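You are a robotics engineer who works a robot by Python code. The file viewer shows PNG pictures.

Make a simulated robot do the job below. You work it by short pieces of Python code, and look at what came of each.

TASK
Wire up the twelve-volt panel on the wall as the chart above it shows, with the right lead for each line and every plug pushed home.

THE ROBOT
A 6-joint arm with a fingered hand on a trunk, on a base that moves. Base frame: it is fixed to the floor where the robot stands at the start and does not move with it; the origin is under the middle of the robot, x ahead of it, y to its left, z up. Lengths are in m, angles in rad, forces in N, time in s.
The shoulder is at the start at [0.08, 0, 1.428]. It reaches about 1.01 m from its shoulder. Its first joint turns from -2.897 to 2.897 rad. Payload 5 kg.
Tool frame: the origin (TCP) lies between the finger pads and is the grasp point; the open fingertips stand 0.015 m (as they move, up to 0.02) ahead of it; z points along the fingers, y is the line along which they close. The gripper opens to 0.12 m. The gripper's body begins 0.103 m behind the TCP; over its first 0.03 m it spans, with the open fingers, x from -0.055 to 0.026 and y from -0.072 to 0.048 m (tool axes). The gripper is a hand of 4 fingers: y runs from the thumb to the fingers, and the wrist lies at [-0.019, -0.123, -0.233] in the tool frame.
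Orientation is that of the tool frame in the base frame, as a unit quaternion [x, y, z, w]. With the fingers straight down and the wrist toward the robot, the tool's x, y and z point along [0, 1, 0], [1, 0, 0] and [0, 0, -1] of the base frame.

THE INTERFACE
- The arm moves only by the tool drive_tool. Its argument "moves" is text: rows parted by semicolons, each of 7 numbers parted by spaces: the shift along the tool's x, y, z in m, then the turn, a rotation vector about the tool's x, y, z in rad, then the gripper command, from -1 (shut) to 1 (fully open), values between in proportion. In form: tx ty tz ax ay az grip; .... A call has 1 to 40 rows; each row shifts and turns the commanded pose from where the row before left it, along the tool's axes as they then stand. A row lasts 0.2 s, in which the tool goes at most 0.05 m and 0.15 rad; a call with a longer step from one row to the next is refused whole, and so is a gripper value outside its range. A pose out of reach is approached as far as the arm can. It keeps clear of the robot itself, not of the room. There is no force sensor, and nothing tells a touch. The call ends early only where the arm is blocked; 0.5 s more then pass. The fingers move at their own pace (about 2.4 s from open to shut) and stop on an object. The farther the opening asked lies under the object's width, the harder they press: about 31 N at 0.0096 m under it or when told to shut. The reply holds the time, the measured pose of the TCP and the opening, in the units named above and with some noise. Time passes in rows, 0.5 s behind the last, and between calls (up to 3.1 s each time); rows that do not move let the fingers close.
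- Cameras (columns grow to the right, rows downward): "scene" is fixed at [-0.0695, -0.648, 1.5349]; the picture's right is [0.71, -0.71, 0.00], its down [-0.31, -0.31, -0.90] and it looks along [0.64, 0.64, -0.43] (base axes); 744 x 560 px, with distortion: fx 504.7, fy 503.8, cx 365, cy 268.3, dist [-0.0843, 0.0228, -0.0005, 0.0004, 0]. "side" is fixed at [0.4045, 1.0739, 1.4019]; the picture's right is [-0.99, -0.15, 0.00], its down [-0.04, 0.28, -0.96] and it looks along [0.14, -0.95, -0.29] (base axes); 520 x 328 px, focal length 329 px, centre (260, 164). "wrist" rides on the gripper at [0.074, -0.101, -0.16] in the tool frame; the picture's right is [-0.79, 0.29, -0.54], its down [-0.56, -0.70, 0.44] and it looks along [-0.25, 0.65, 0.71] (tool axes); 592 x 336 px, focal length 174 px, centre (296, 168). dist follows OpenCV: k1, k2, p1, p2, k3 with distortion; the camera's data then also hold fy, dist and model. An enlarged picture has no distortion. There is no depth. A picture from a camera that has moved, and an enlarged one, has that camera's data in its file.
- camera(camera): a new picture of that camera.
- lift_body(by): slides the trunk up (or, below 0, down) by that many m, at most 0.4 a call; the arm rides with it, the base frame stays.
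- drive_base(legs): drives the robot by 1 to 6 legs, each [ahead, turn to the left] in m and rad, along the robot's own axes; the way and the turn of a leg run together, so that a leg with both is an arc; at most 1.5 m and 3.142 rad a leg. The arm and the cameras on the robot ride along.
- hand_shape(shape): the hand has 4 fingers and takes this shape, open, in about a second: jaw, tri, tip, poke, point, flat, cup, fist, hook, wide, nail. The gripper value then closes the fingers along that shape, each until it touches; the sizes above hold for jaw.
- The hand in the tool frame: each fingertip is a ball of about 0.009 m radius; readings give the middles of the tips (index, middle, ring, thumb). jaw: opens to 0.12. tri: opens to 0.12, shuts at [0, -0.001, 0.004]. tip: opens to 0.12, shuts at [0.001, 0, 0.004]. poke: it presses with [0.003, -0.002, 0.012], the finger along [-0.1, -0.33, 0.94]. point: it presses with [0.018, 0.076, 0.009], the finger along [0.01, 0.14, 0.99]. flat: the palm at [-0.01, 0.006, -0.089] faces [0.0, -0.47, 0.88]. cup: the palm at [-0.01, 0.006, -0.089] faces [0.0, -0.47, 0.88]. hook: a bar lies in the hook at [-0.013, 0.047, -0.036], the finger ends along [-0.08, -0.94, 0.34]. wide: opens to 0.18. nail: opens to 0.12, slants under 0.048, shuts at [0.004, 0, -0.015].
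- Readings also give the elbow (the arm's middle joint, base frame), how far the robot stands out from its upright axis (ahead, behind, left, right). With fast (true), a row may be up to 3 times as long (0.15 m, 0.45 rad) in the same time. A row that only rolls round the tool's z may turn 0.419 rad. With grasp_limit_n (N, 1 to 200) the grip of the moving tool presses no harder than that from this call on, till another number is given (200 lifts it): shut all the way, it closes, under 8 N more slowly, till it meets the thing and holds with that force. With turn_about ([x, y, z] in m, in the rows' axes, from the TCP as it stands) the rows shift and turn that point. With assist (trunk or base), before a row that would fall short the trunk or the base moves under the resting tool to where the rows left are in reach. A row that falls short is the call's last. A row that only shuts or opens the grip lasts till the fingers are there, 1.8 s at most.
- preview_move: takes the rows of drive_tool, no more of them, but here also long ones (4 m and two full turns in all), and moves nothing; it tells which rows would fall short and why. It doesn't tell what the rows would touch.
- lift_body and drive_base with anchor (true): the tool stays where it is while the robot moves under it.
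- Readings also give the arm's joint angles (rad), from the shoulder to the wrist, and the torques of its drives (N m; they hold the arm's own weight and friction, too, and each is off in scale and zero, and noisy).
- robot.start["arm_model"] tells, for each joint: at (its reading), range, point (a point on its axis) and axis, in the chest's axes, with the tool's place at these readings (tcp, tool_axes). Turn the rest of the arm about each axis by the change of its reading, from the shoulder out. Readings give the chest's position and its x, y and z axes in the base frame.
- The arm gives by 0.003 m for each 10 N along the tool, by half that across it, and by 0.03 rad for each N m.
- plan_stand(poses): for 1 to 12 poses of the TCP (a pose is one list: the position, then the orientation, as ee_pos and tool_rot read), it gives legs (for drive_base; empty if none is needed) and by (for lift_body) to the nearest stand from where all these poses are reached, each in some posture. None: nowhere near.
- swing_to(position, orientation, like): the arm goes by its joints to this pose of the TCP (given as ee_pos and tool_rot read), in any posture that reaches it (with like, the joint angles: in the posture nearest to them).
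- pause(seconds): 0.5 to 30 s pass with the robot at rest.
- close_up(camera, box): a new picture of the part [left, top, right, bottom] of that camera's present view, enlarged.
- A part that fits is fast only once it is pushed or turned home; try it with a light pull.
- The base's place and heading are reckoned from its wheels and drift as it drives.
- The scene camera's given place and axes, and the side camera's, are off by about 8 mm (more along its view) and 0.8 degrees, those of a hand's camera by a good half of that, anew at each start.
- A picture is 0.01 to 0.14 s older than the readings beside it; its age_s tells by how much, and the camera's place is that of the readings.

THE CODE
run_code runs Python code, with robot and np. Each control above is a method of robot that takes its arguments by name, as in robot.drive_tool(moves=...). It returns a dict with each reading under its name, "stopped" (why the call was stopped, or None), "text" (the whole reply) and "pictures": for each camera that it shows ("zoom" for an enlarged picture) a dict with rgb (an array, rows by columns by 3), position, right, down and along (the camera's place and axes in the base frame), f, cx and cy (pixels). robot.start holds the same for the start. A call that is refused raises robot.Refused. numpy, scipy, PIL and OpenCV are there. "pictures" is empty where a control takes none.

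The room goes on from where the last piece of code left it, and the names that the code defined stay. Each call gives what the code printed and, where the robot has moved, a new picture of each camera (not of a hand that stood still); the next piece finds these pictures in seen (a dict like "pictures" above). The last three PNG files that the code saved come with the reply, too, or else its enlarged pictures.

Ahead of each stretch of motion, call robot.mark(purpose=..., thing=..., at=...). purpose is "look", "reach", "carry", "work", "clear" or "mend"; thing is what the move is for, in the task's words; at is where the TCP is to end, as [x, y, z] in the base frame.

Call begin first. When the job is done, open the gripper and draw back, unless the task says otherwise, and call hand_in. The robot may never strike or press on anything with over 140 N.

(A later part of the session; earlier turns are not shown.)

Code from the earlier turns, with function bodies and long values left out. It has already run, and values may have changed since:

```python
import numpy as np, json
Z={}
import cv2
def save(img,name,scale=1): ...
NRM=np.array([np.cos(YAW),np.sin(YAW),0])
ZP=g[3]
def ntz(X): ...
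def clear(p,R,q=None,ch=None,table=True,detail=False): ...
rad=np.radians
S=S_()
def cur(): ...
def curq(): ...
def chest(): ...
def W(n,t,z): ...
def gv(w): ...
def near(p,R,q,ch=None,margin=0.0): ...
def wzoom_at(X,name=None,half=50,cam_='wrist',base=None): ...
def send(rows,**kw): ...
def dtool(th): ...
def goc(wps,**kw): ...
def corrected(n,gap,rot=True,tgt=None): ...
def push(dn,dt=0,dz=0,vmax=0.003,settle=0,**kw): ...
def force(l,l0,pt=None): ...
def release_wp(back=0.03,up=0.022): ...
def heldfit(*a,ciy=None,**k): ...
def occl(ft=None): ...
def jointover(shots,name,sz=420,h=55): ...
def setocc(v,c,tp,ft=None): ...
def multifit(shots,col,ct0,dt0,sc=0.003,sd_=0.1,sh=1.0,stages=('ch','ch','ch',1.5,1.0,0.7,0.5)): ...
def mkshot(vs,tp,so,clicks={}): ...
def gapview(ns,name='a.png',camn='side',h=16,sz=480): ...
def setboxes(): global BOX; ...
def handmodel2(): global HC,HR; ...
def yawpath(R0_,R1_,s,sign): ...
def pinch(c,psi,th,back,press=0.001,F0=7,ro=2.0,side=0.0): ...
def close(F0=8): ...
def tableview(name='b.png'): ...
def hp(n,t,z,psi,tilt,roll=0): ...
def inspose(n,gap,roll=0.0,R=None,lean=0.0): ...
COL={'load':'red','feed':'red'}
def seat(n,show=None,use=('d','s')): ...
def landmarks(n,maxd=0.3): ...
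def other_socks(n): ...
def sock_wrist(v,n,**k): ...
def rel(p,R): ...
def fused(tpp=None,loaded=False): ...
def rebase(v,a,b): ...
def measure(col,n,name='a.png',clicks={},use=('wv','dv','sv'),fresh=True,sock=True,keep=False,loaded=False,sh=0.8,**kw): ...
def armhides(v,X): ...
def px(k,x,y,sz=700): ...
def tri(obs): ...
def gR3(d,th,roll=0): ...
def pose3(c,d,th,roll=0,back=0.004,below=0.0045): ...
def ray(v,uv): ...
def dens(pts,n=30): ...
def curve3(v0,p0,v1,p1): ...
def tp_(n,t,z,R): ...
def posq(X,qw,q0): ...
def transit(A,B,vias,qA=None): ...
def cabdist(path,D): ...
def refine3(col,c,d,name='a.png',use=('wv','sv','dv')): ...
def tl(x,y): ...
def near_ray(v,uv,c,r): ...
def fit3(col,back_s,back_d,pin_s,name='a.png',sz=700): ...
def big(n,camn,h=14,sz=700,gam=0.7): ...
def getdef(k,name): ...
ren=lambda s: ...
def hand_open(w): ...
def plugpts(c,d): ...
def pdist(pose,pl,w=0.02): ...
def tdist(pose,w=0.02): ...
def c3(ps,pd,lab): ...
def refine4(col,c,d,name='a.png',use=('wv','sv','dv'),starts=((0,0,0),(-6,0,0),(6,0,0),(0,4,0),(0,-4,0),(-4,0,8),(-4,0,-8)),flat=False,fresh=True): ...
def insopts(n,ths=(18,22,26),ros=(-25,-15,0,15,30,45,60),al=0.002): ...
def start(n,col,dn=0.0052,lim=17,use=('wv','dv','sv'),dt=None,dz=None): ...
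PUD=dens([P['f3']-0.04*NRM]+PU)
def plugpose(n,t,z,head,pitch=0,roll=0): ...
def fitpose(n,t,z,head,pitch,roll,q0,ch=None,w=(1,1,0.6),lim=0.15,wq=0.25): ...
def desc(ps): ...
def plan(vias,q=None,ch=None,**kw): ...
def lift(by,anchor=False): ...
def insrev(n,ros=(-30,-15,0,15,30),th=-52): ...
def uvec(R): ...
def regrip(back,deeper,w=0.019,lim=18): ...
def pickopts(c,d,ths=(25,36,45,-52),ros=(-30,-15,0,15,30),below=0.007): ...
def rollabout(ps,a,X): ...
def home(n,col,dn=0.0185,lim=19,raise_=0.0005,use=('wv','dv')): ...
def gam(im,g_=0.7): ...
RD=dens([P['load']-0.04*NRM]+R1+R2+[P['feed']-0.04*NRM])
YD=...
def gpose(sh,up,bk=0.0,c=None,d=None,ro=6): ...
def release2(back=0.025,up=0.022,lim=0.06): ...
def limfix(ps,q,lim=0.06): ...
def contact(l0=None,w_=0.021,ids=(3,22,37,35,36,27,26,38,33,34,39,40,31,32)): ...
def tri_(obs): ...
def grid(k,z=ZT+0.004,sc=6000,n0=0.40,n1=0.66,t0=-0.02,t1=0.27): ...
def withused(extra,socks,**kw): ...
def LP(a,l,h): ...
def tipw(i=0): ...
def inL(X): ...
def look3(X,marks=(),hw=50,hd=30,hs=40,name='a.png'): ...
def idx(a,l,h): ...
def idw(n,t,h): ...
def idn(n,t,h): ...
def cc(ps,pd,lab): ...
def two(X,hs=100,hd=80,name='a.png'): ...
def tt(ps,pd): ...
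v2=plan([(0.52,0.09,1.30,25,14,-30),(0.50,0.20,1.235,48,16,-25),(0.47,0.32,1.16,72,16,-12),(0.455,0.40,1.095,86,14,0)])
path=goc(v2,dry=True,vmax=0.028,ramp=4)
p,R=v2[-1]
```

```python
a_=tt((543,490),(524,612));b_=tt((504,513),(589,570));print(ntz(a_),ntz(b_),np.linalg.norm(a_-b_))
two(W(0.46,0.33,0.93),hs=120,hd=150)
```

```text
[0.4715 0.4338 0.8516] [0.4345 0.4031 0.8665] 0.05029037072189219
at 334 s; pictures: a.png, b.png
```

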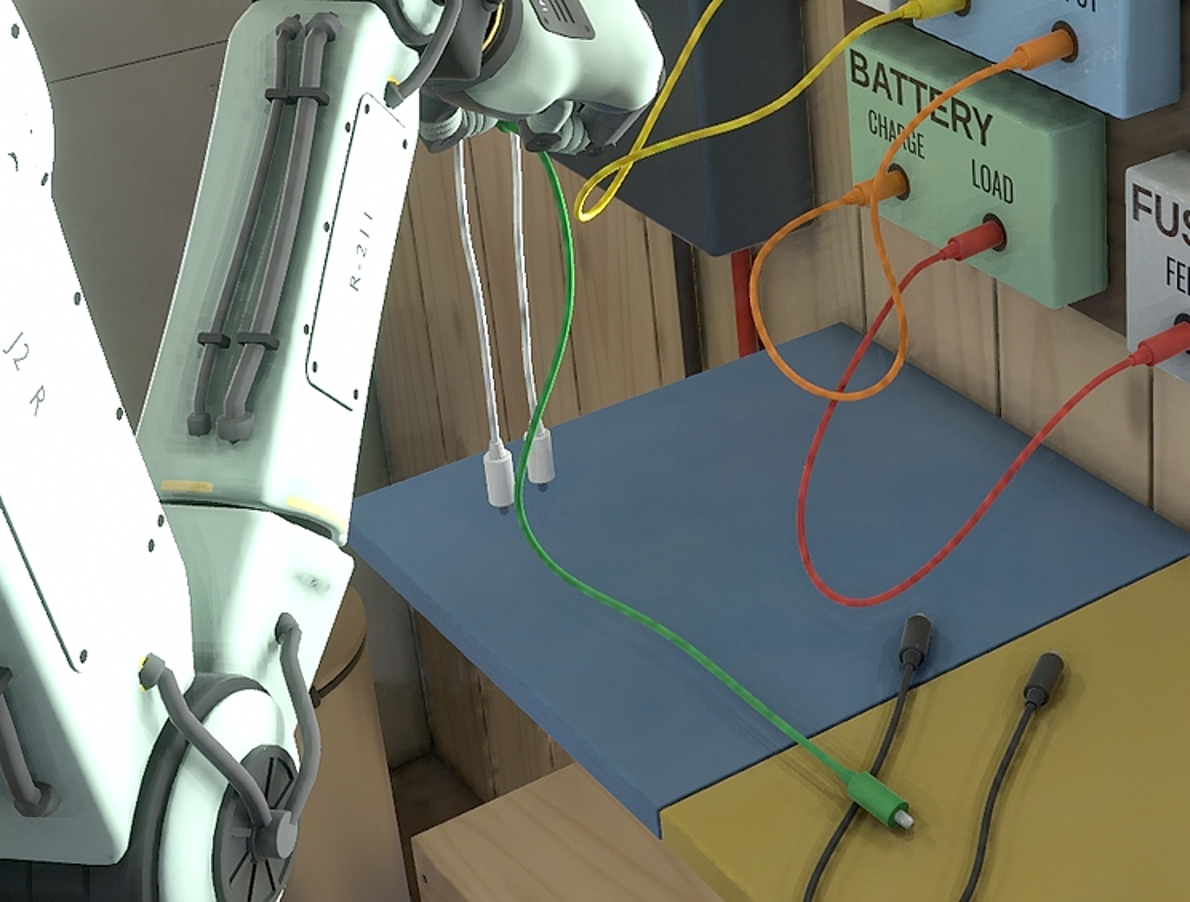

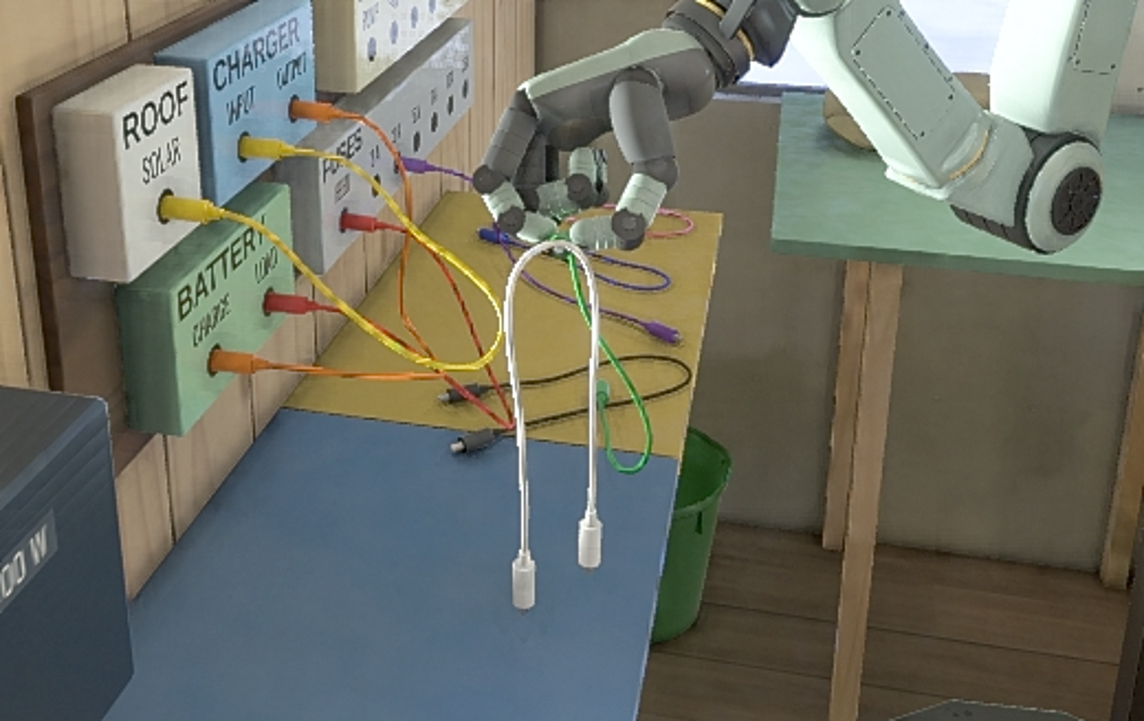

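```python
v3=plan([(0.463,0.40,1.058,96,12,0),(0.455,0.368,1.042,96,8,0),(0.452,0.305,1.015,94,0,0),(0.452,0.24,0.968,92,-12,0),(0.452,0.198,0.925,90,-26,0),(0.455,0.15,0.925,86,-30,0)])
path=goc(v3,dry=True,vmax=0.018);print('yel',min(cabdist(path,YD)),'red',min(cabdist(path,RD)))
robot.mark(purpose='mend',thing='white lead: lay it on a free part of the table',at=v3[-1][0].round(3).tolist())
goc(v3,vmax=0.018)
two(W(0.46,0.27,0.88),hs=120,hd=130)
```

```text
[0.463 0.4   1.058] head 104 pitch 13 roll -2 [-0.57  0.08  2.16  0.18 -1.36  0.75]
[0.455 0.368 1.042] head 104 pitch 9 roll -1 [-0.53  0.03  2.21  0.17 -1.4   0.68]
[0.452 0.305 1.015] head 101 pitch 1 roll -0 [-0.46 -0.05  2.27  0.11 -1.45  0.58]
[0.452 0.24  0.968] head 100 pitch -11 roll 2 [-0.42 -0.12  2.26 -0.03 -1.45  0.46]
[0.452 0.198 0.925] head 98 pitch -24 roll 4 [-0.47 -0.15  2.2  -0.27 -1.45  0.43]
[0.455 0.15  0.925] head 95 pitch -28 roll 4 [-0.4  -0.18  2.22 -0.32 -1.48  0.39]
rows 21 max joint step 0.12 limit margin 0.29 clearance 0.108 (row,sphere,box (17, 27, 6)) q_end [-0.4  -0.18  0.    2.22 -0.32 -1.48  0.39]
yel 0.01 red 0.061
rows 21 max joint step 0.12 limit margin 0.29 clearance 0.108 (row,sphere,box (17, 27, 6)) q_end [-0.4  -0.18  0.    2.22 -0.32 -1.48  0.39]
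t=338.5 ntz [0.4581 0.1438 0.9169] open 0.0064 err mm [0.9 1.3 0. ] rot [-2. -1.  0.] tips [0.0046, 0.0123, -0.0159] [0.0029, -0.0145, -0.0165]
at 339 s; pictures: scene, wrist, side, a.png, b.png
```

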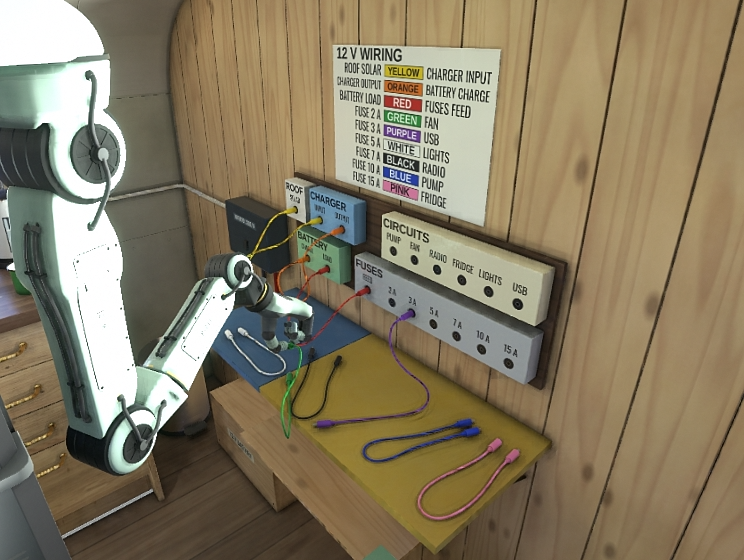

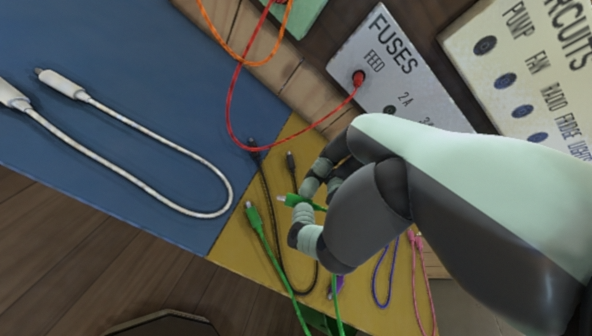

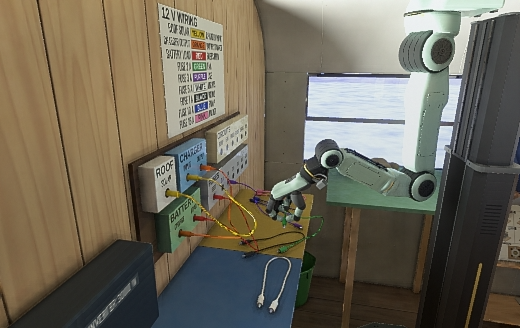

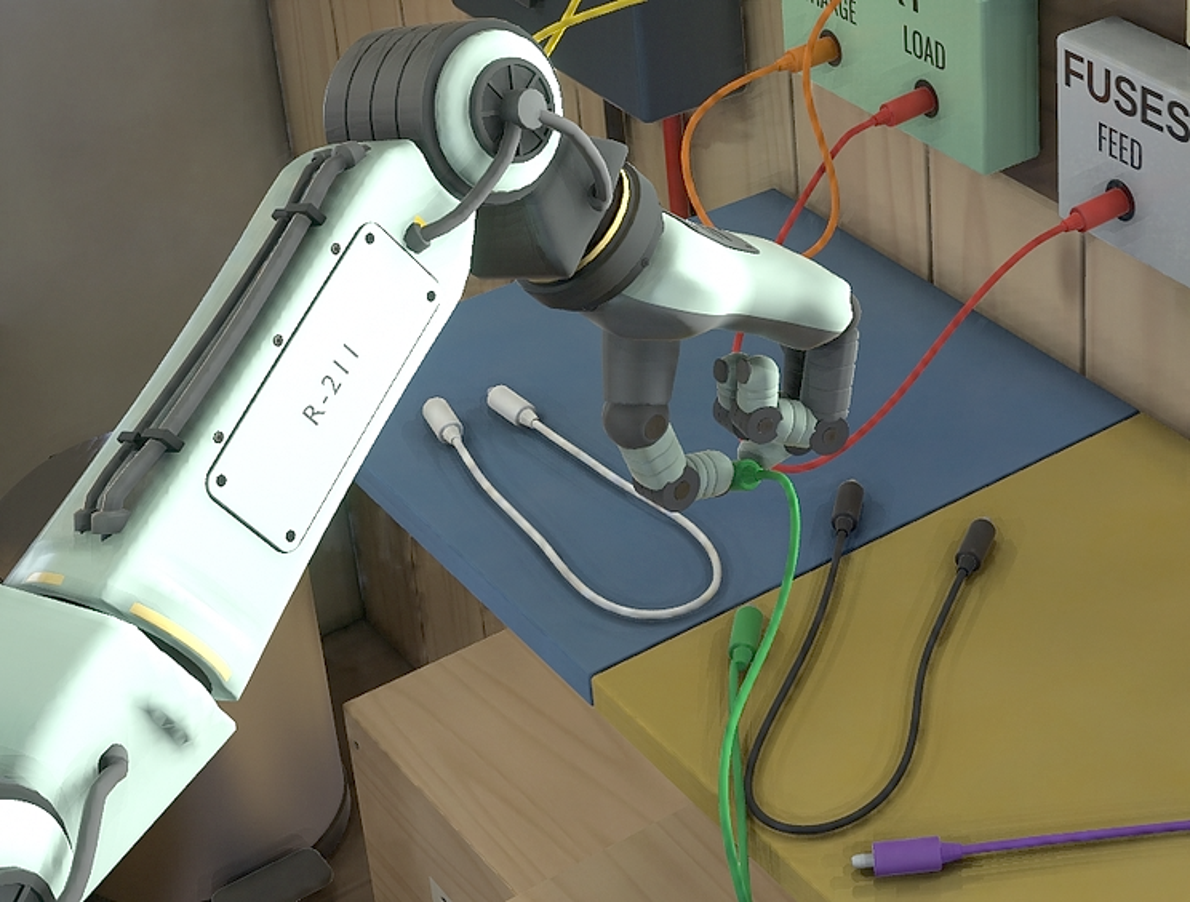

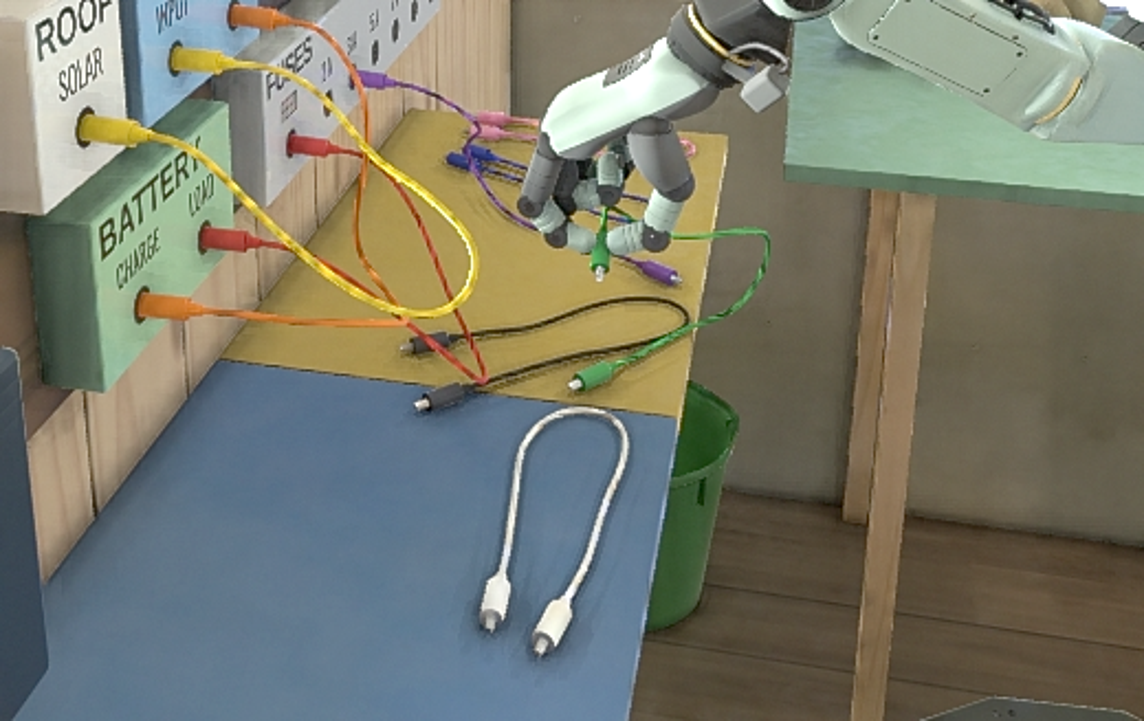

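```python
f=measure('gre',None,sock=False,use=('wv','dv','sv'))
T=inspose('f2',0.018,roll=rad(3));pre=(T[0]-0.03*NRM,T[1])
vi=transit(cur(),pre,[(0.485,0.11,0.955,0.35),(0.545,0.075,0.985,0.75)])
path=goc(vi+[pre,T],dry=True,vmax=0.022,wmax=0.12);print(cabdist(path,RD),min(cabdist(path,PUD)))
robot.mark(purpose='carry',thing='green lead: first plug to FUSE 2 A',at=T[0].round(3).tolist())
goc(vi+[pre,T],vmax=0.022,wmax=0.12)
f=measure('gre','f2')
tableview('b.png')
```

```text
others []
dir [-0.064  0.894 -0.444] hand err [1.  0.  1.2] n [96, 73, 31] sd tip [0.17 0.33 0.27] tip-sock mm None
plug centre from tips mm: along 6.3 side 0.5 below 9.2 tips apart 26.9 tilt 23.3
rows 18 max joint step 0.10 limit margin 0.10 clearance 0.024 (row,sphere,box (17, 25, 15)) q_end [-0.29  0.36  0.    1.68 -0.74 -1.88  1.85]
[0.069, 0.073, 0.079, 0.085, 0.092, 0.097, 0.101, 0.105, 0.108, 0.101, 0.092, 0.083, 0.072, 0.06, 0.05, 0.042, 0.037, 0.035] 0.028
rows 18 max joint step 0.10 limit margin 0.10 clearance 0.024 (row,sphere,box (17, 25, 15)) q_end [-0.29  0.36  0.    1.68 -0.74 -1.88  1.85]
t=343.4 ntz [0.6464 0.0623 0.9765] open 0.0055 err mm [-1.6 -0.4 -0.9] rot [-4.  4.  1.] tips [0.0046, 0.0123, -0.0159] [0.0013, -0.0141, -0.0167]
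landmark feed [-0.5  1.4] [95]
landmark f3 [0.4 0.4] [70]
socket in wrist view (array([1.3, 6.7]), 0.44) others ['feed_p', 'f3_p']
dir [1.    0.016 0.005] hand err [ 0.7 -1.3 -0. ] n [87, 29] sd tip [0.16 0.26 0.24] tip-sock mm [-18.4  -0.2  -0.3]
plug centre from tips mm: along 6.8 side -0.8 below 8.4 tips apart 26.6 tilt 22.9
at 343 s; pictures: scene, wrist, side, a.png, b.png
```

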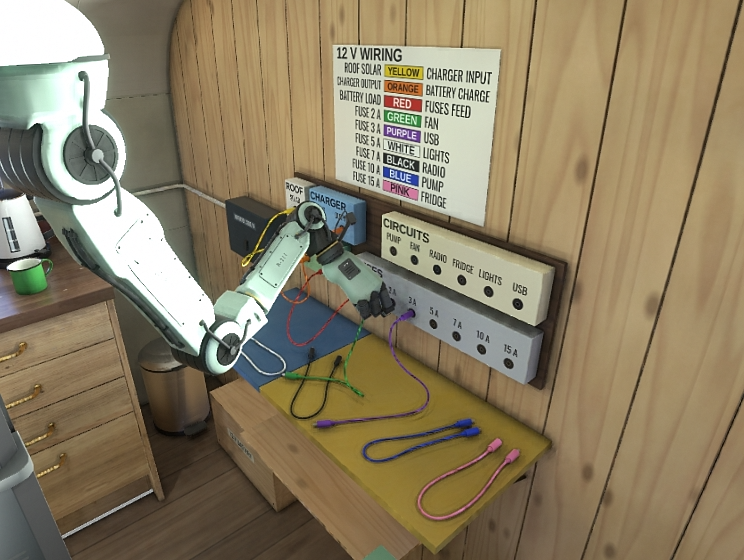

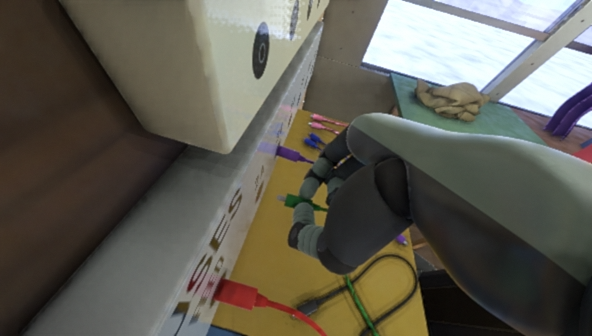

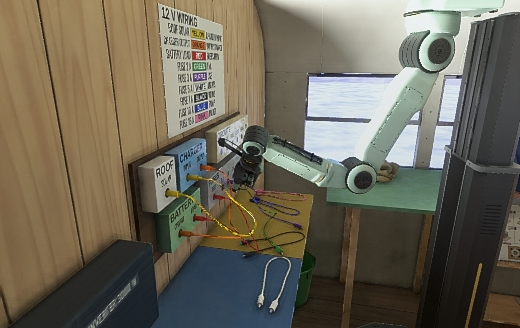

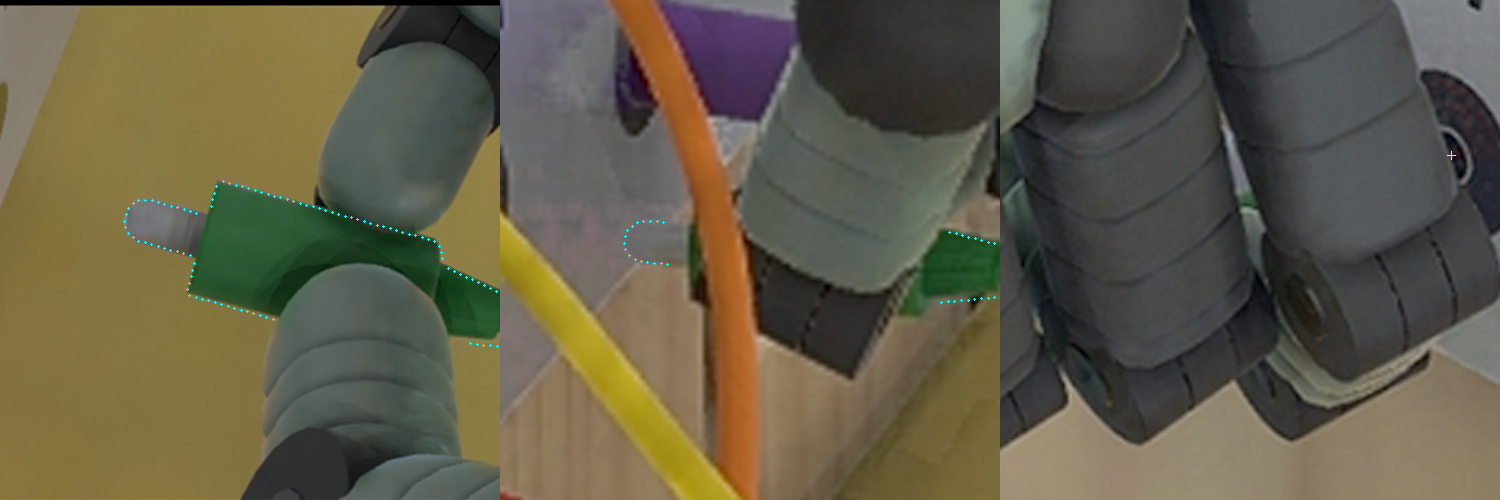

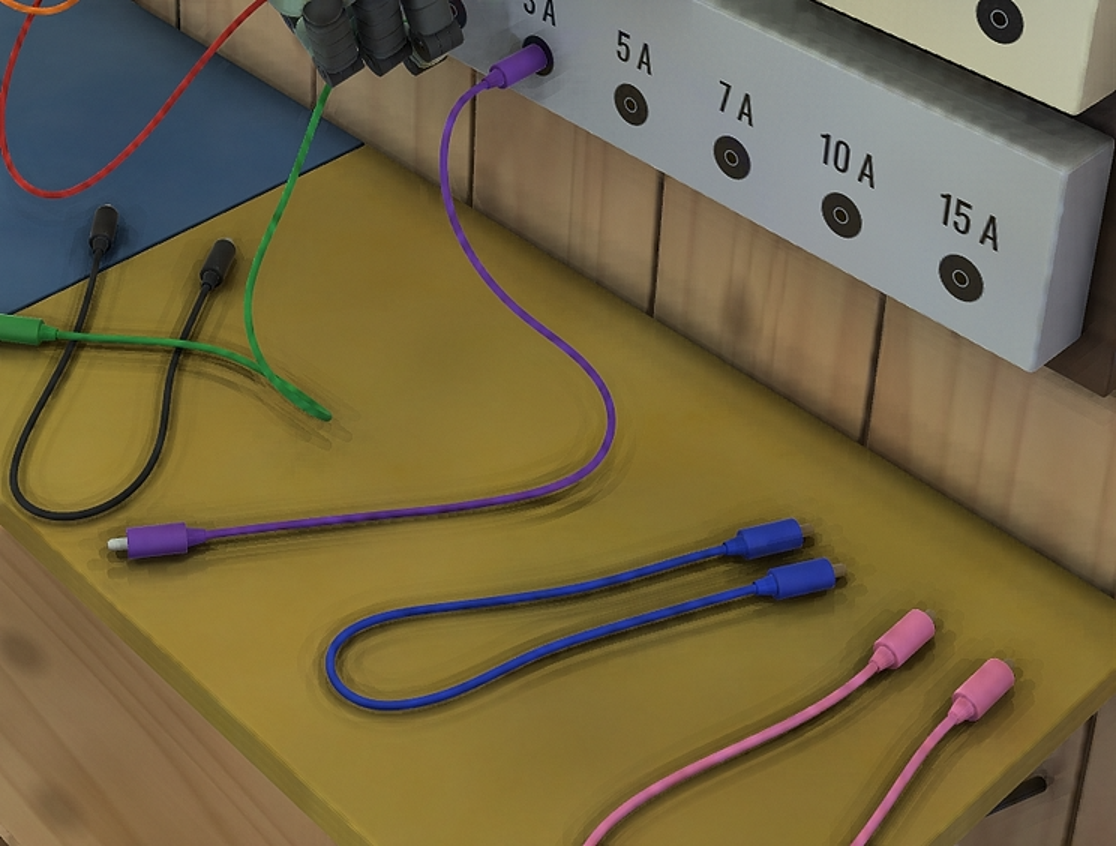

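```python
T=corrected('f2',0.002)
print(clear(T[0]+0.0117*NRM,T[1],near(*T,curq()),chest(),detail=True))
robot.mark(purpose='work',thing='green lead: push the plug home in FUSE 2 A',at=(T[0]+0.012*NRM).round(3).tolist())
goc([T],vmax=0.008,ramp=1,settle=0)
f=measure('gre','f2',keep=True)
```

```text
(np.float64(0.010185497401416787), (np.int64(22), np.int64(0)))
rows 3 max joint step 0.02 limit margin 0.13 clearance 0.017 (row,sphere,box (2, 25, 15)) q_end [-0.29  0.4   0.    1.62 -0.74 -1.87  1.87]
t=344.4 ntz [0.6631 0.0646 0.9766] open 0.0055 err mm [-1.3  1.2 -1.2] rot [-3. -1. -1.] tips [0.0046, 0.0123, -0.0159] [0.0013, -0.0141, -0.0167]
landmark feed [ 1.4 -1.5] [54]
socket in wrist view None others ['feed_p']
dir [1.    0.002 0.007] hand err [ 1.4 -1.3  0.3] n [80, 30, 83, 25] sd tip [0.35 0.41 0.27] tip-sock mm [-1.1  0.6  0.8]
plug centre from tips mm: along 6.7 side -0.9 below 8.4 tips apart 26.6 tilt 22.8
at 344 s; pictures: scene, wrist, side, a.png
```

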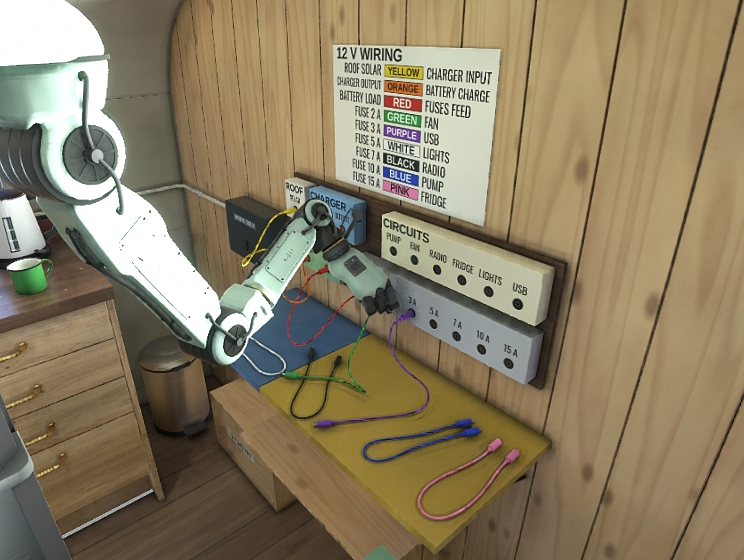

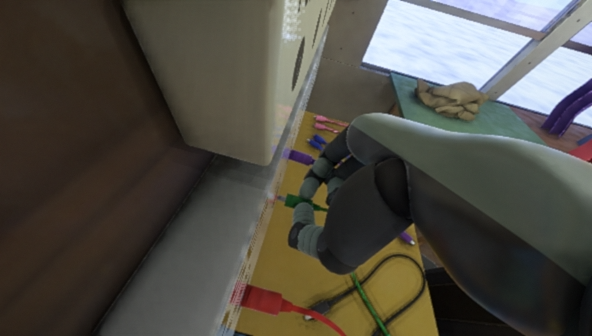

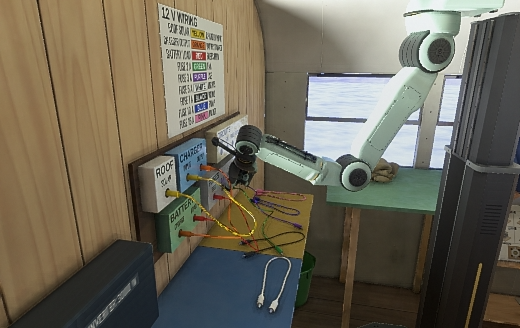

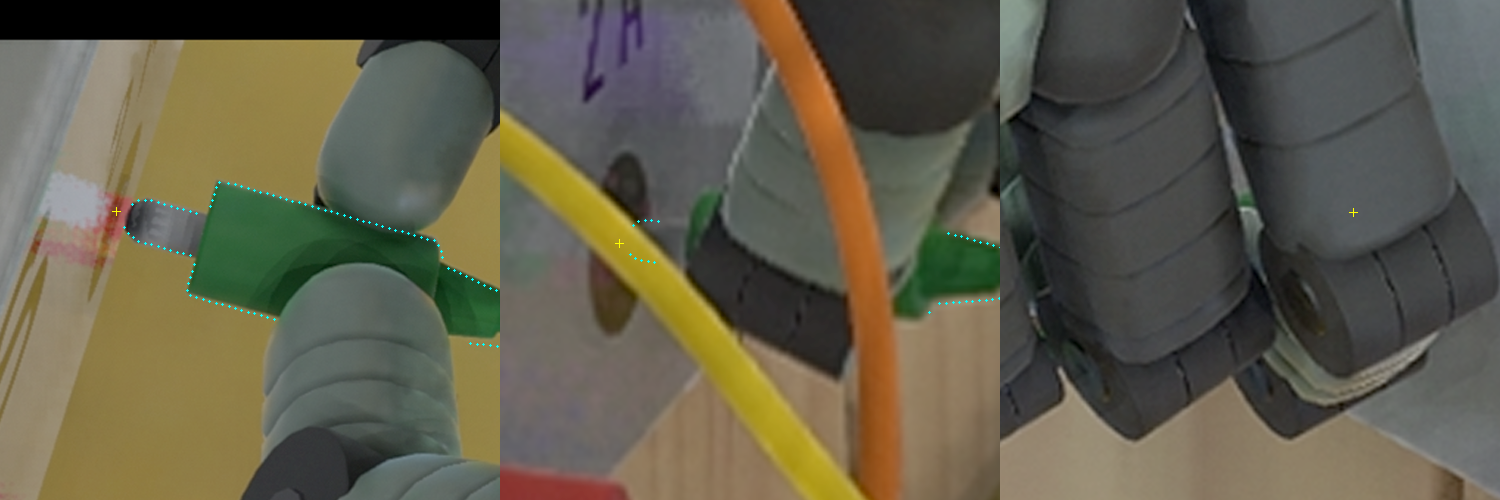

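```python
f=start('f2','gre',dn=0.007,lim=14,use=('wv','dv'))
```

```text
rows 3 max joint step 0.01 limit margin 0.14 clearance 0.013 (row,sphere,box (2, 25, 14)) q_end [-0.28  0.42  0.    1.59 -0.73 -1.86  1.87]
t=345.5 ntz [0.6691 0.0637 0.9762] open 0.0056 err mm [-3.3  0.9 -0.8] rot [-3. -5. -3.] tips [0.0046, 0.0123, -0.0159] [0.0013, -0.0141, -0.0167]
force [ 3.9 -0.7 -0.1]
others []
dir [ 1.    -0.023 -0.002] hand err [0.9 0.2 0.2] n [72, 20] sd tip [0.44 1.19 1.63] tip-sock mm [ 2.7  1.2 -0.5]
plug centre from tips mm: along 4.7 side -1.0 below 8.5 tips apart 26.6 tilt 23.4
at 345 s; pictures: scene, wrist, side, a.png
```

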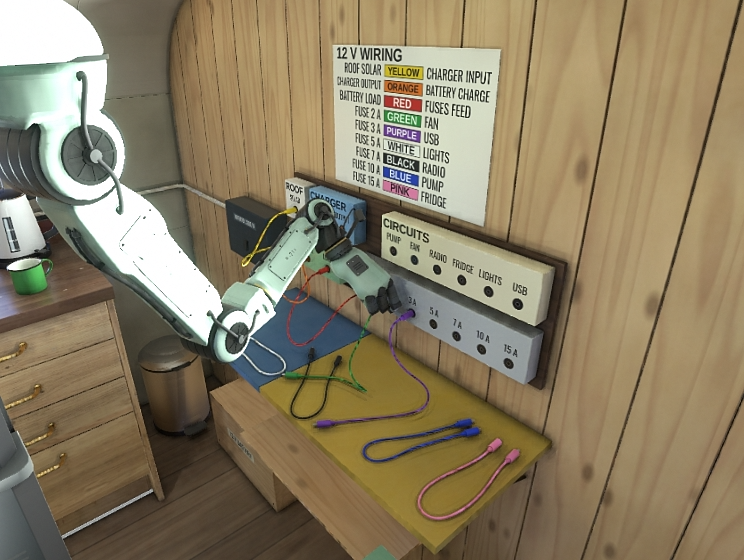

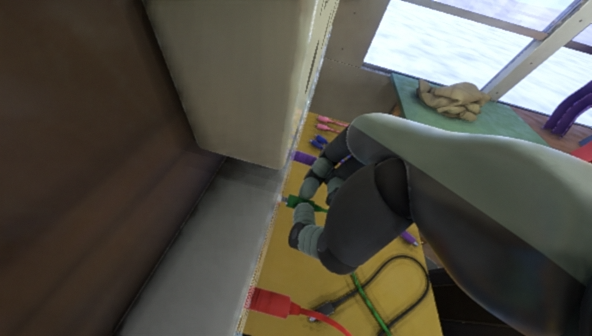

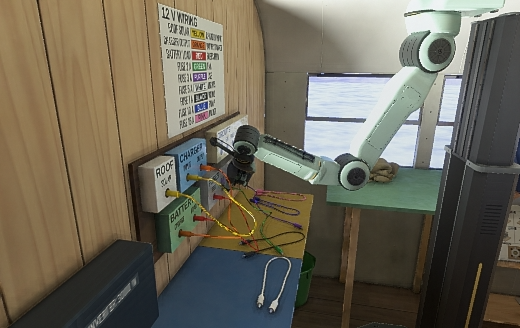

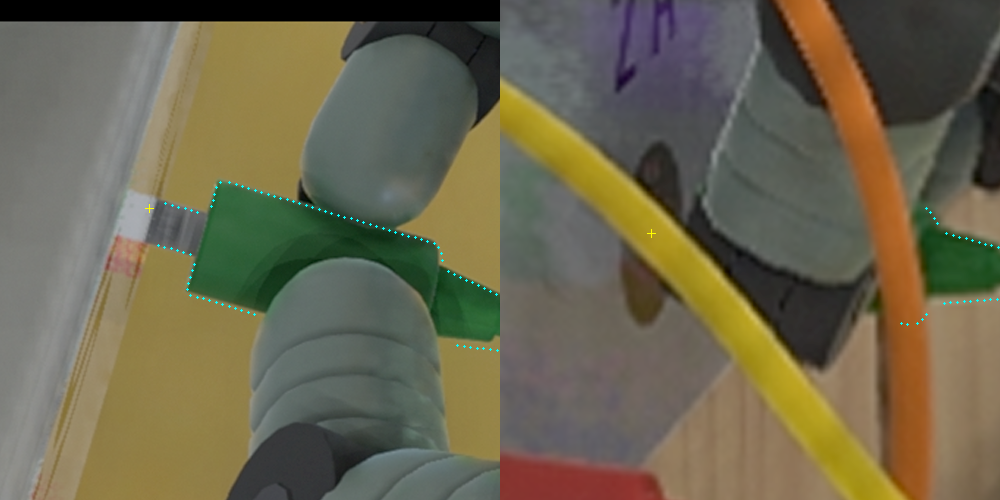

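```python
push(0.012,0,0.0003,grasp_limit_n=19)
print('force',force(S.log[-1],S.L0)[0])
S.ct=S.ct-0.002*S.dt
f=measure('gre','f2',loaded=True,sock=False,use=('wv','dv'));gapview(['f2'],name='b.png')
```

```text
rows 5 max joint step 0.01 limit margin 0.15 clearance 0.002 (row,sphere,box (4, 22, 0)) q_end [-0.27  0.45  0.    1.54 -0.73 -1.84  1.88]
t=346.8 ntz [0.6805 0.0639 0.9768] open 0.0051 err mm [-4.   1.  -0.5] rot [-3. -5. -3.] tips [0.0072, 0.0123, -0.0136] [0.0006, -0.0134, -0.0164]
force [ 9.5 -0.8  1.3]
others []
dir [0.996 0.076 0.055] hand err [ 0.2 -0.1  0.4] n [38, 14] sd tip [0.51 1.22 1.3 ] tip-sock mm [9.6 4.3 2.8]
plug centre from tips mm: along 0.4 side -1.6 below 6.1 tips apart 26.7 tilt 20.4
at 347 s; pictures: scene, wrist, side, a.png, b.png
```

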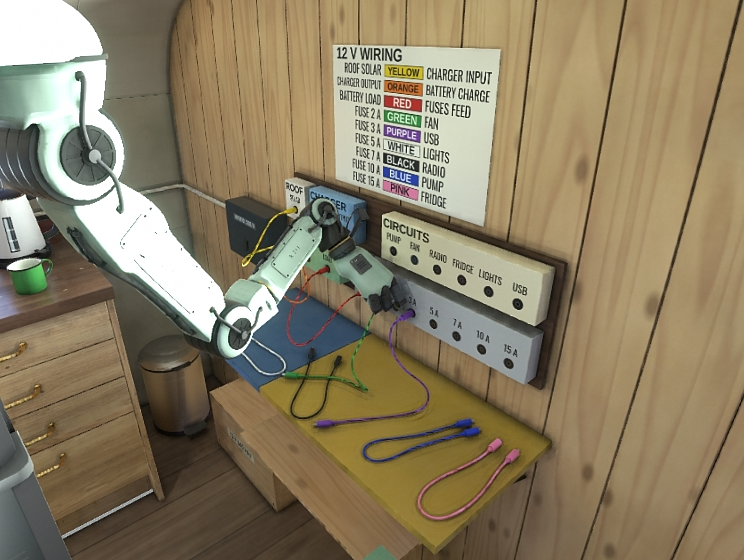

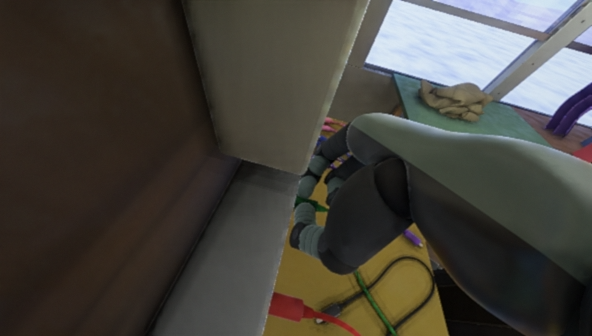

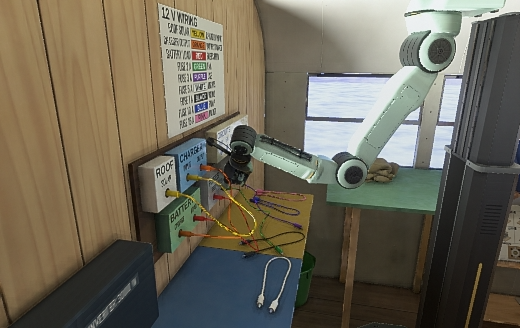

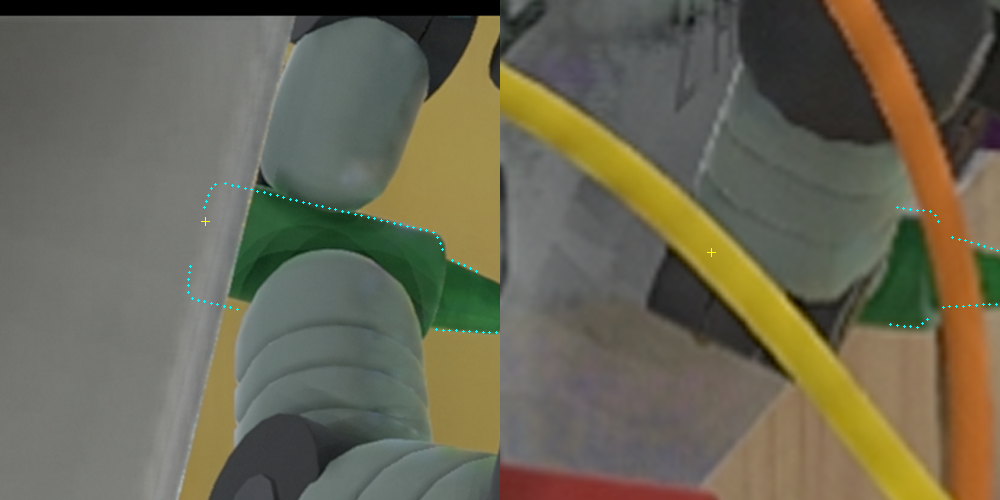

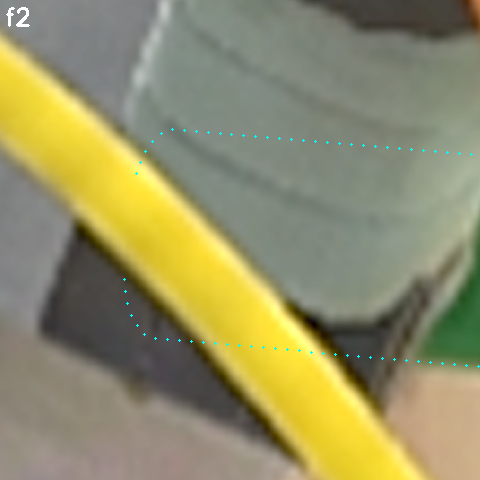

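```python
robot.mark(purpose='work',thing='green lead: light pull on the plug in FUSE 2 A',at=(S.cmd[0]-0.010*NRM).round(3).tolist())
push(-0.010)
print('force',force(S.log[-1],S.L0)[0])
S.ct=S.ct+0.002*S.dt
f=measure('gre','f2',loaded=True,sock=False,use=('wv','dv'));gapview(['f2'],name='b.png',h=26)
```

```text
rows 4 max joint step 0.01 limit margin 0.15 clearance 0.004 (row,sphere,box (0, 22, 0)) q_end [-0.28  0.43  0.    1.58 -0.73 -1.85  1.87]
t=347.8 ntz [0.6762 0.0646 0.9756] open 0.0039 err mm [ 1.8  1.7 -1.7] rot [-4. -3.  3.] tips [0.0049, 0.0117, -0.0146] [0.0057, -0.0144, -0.0168]
force [-5.8 -2.5  1.1]
others []
dir [0.986 0.037 0.164] hand err [-0.1 -0.3  0.6] n [49, 13] sd tip [0.6  1.2  1.31] tip-sock mm [9.  4.4 6.5]
plug centre from tips mm: along 2.0 side -1.8 below 6.7 tips apart 26.2 tilt 13.9
at 348 s; pictures: scene, wrist, side, a.png, b.png
```

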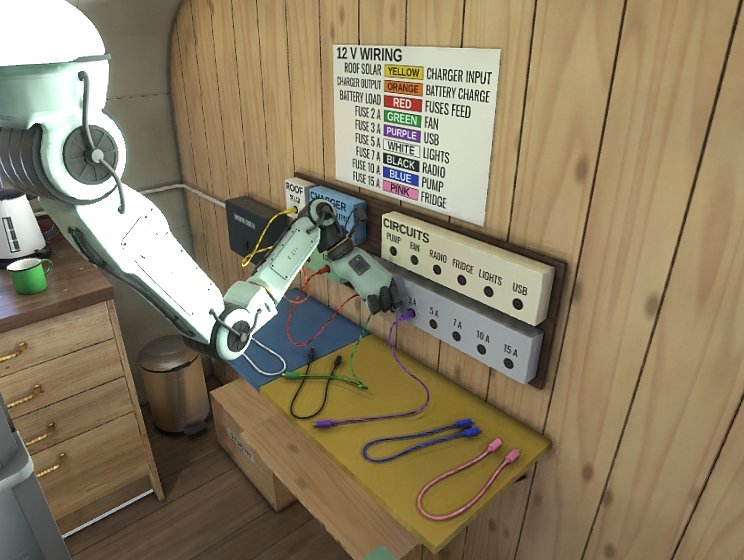

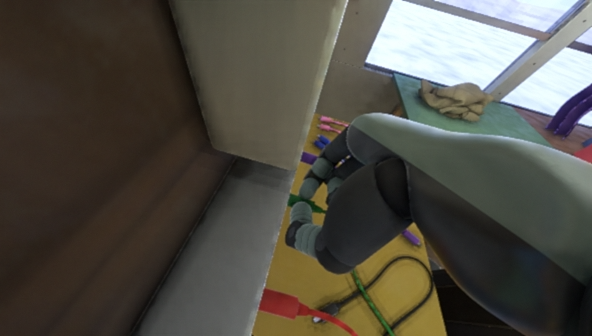

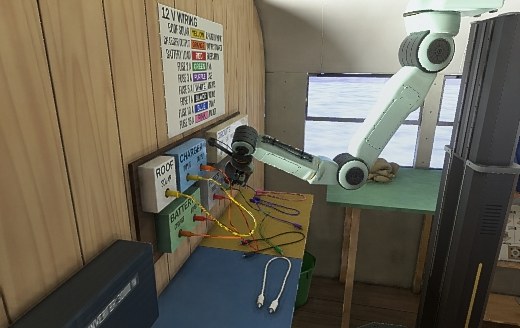

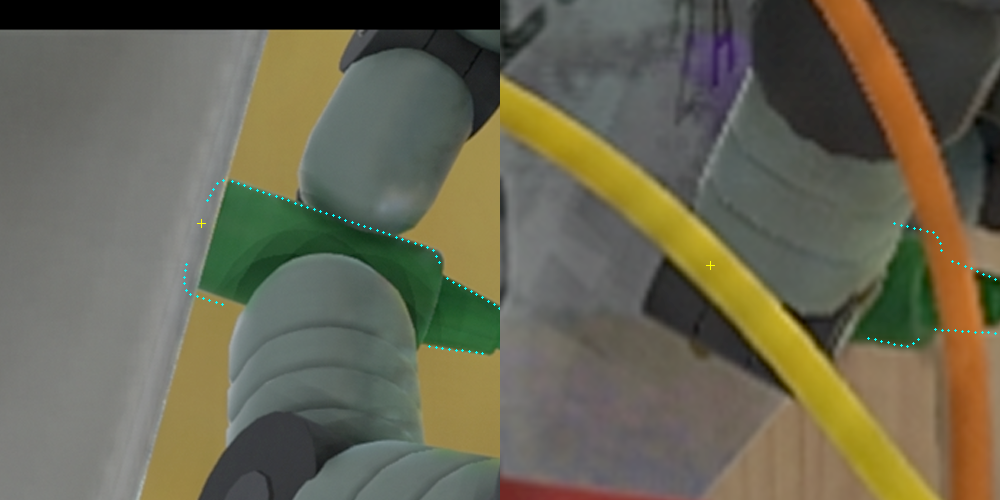

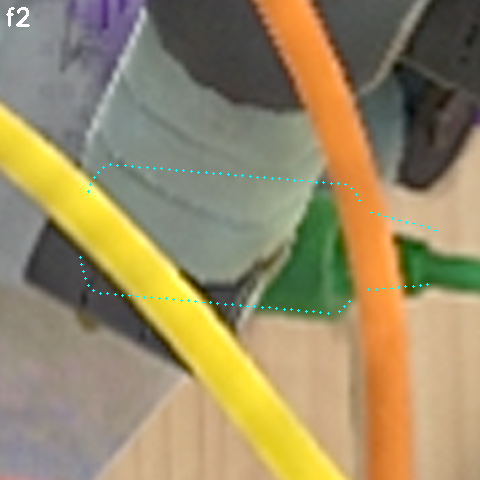

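```python
S.dt=dtool(rad(23));robot.mark(purpose='clear',thing='green lead: let go of the plug in FUSE 2 A',at=release_wp()[-1][0].round(3).tolist())
send([f'0 0 0 0 0 0 {gv(0.02):.4f}'])
wp=release2(back=0.03,up=0.024)
goc(wp,grip=gv(0.02),vmax=0.014,ramp=2,settle=0,force=True)
S.used.add('f2');COL['f2']='gre';setboxes();print(seat('f2'));gapview(['f2'],name='b.png',h=22)
X=W(0.465,0.175,ZP);wzoom_at(X,'sv',half=45,cam_='scene');wzoom_at(X,'dv',half=43,cam_='side')
save(np.hstack([cv2.resize(gam(Z['sv']['rgb']),(700,700)),cv2.resize(gam(Z['dv']['rgb']),(700,700))]),'c.png')
```

```text
rows 4 max joint step 0.05 limit margin 0.06 clearance 0.014 (row,sphere,box (0, 22, 0)) q_end [-0.3   0.38  0.    1.73 -0.76 -1.94  1.82]
t=350.8 ntz [0.6432 0.0623 1.001 ] open 0.0215 err mm [-1.2  0.6 -0.3] rot [-1. -6. -0.] tips [0.0037, 0.0193, -0.0156] [0.0034, -0.0212, -0.0162]
(np.float64(0.59), array([ 0.998, -0.048,  0.046]), [58, 17])
at 351 s; pictures: scene, wrist, side, b.png, c.png
```

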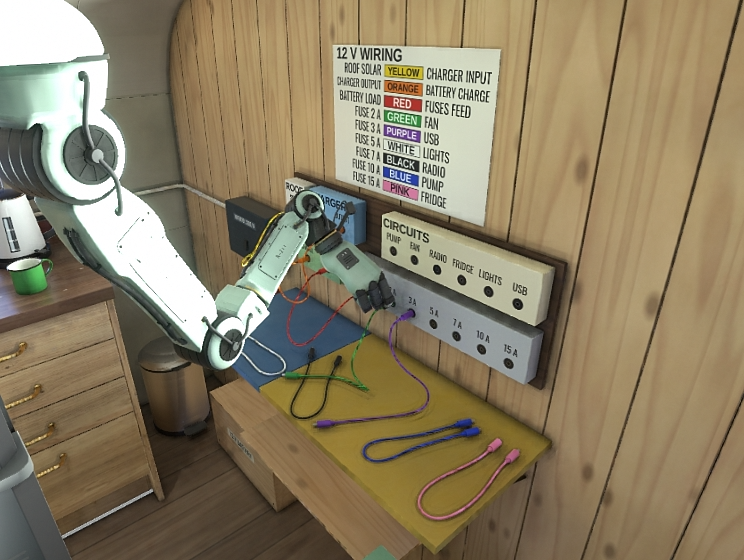

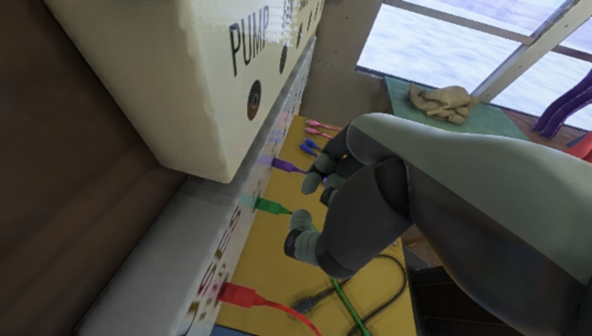

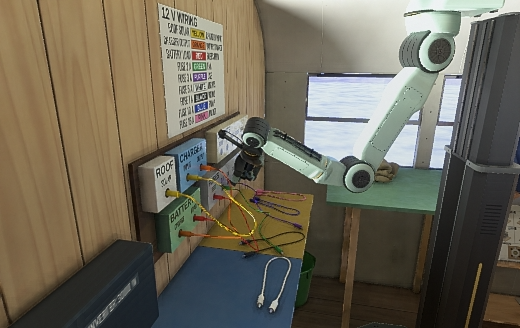

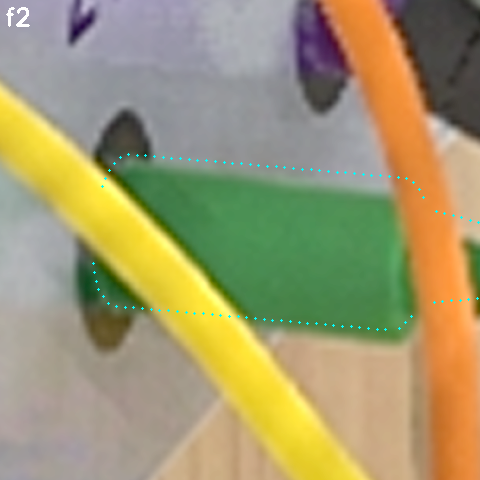

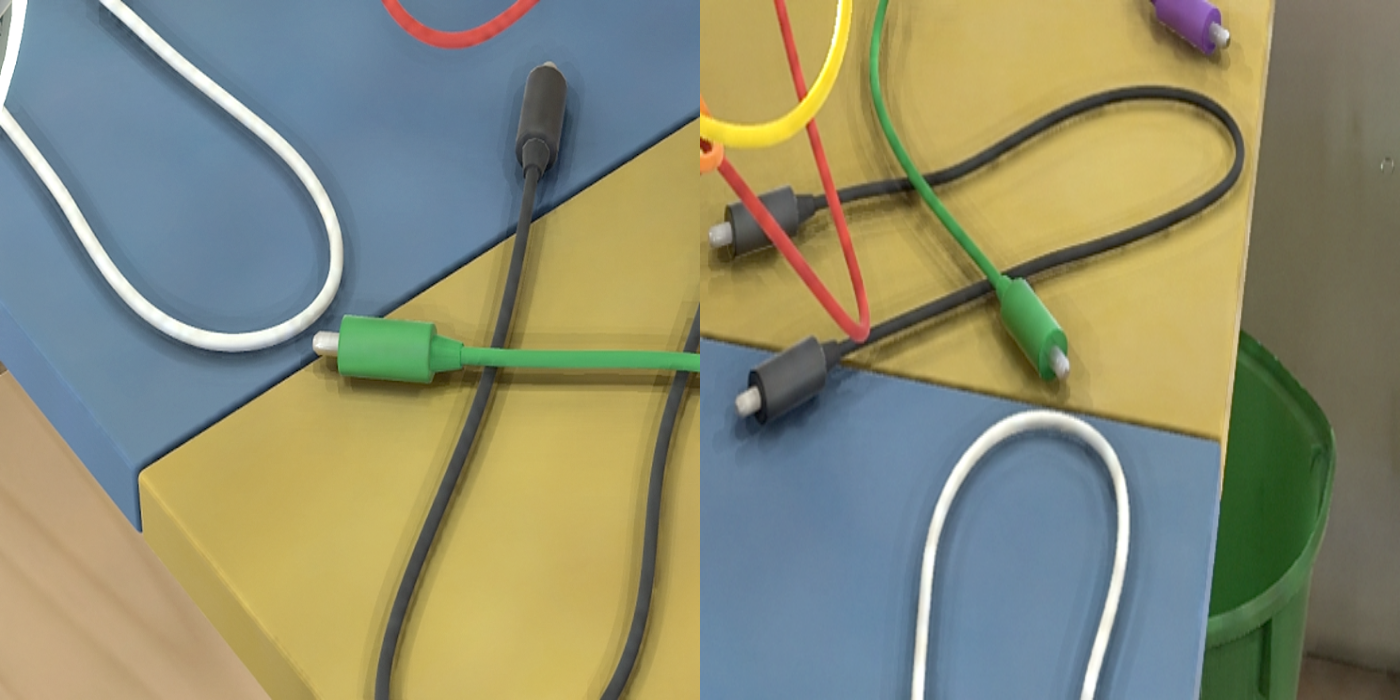

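```python
gapview(['feed','f2','f3'],name='b.png',camn='wrist',h=22)
gc,gd=fit3('gre',(435,353),(1015,288),(315,343))[:2]
print(ntz(gc),np.degrees(np.arctan2(gd[1],gd[0])))
print([seat(n) for n in ('feed','f3','f2')])
```

```text
[0.4697 0.1631 0.8296] heading 146.4 pitch 13.6 [118, 38]
[0.4697 0.1631 0.8296] 146.3672322307704
[(np.float64(-1.6), array([ 0.999, -0.004,  0.049]), [102, 0]), (np.float64(-0.02), array([ 0.998, -0.011,  0.054]), [13, 90]), (np.float64(0.55), array([ 0.998, -0.047,  0.045]), [59, 17])]
at 351 s; pictures: b.png, a.png
```

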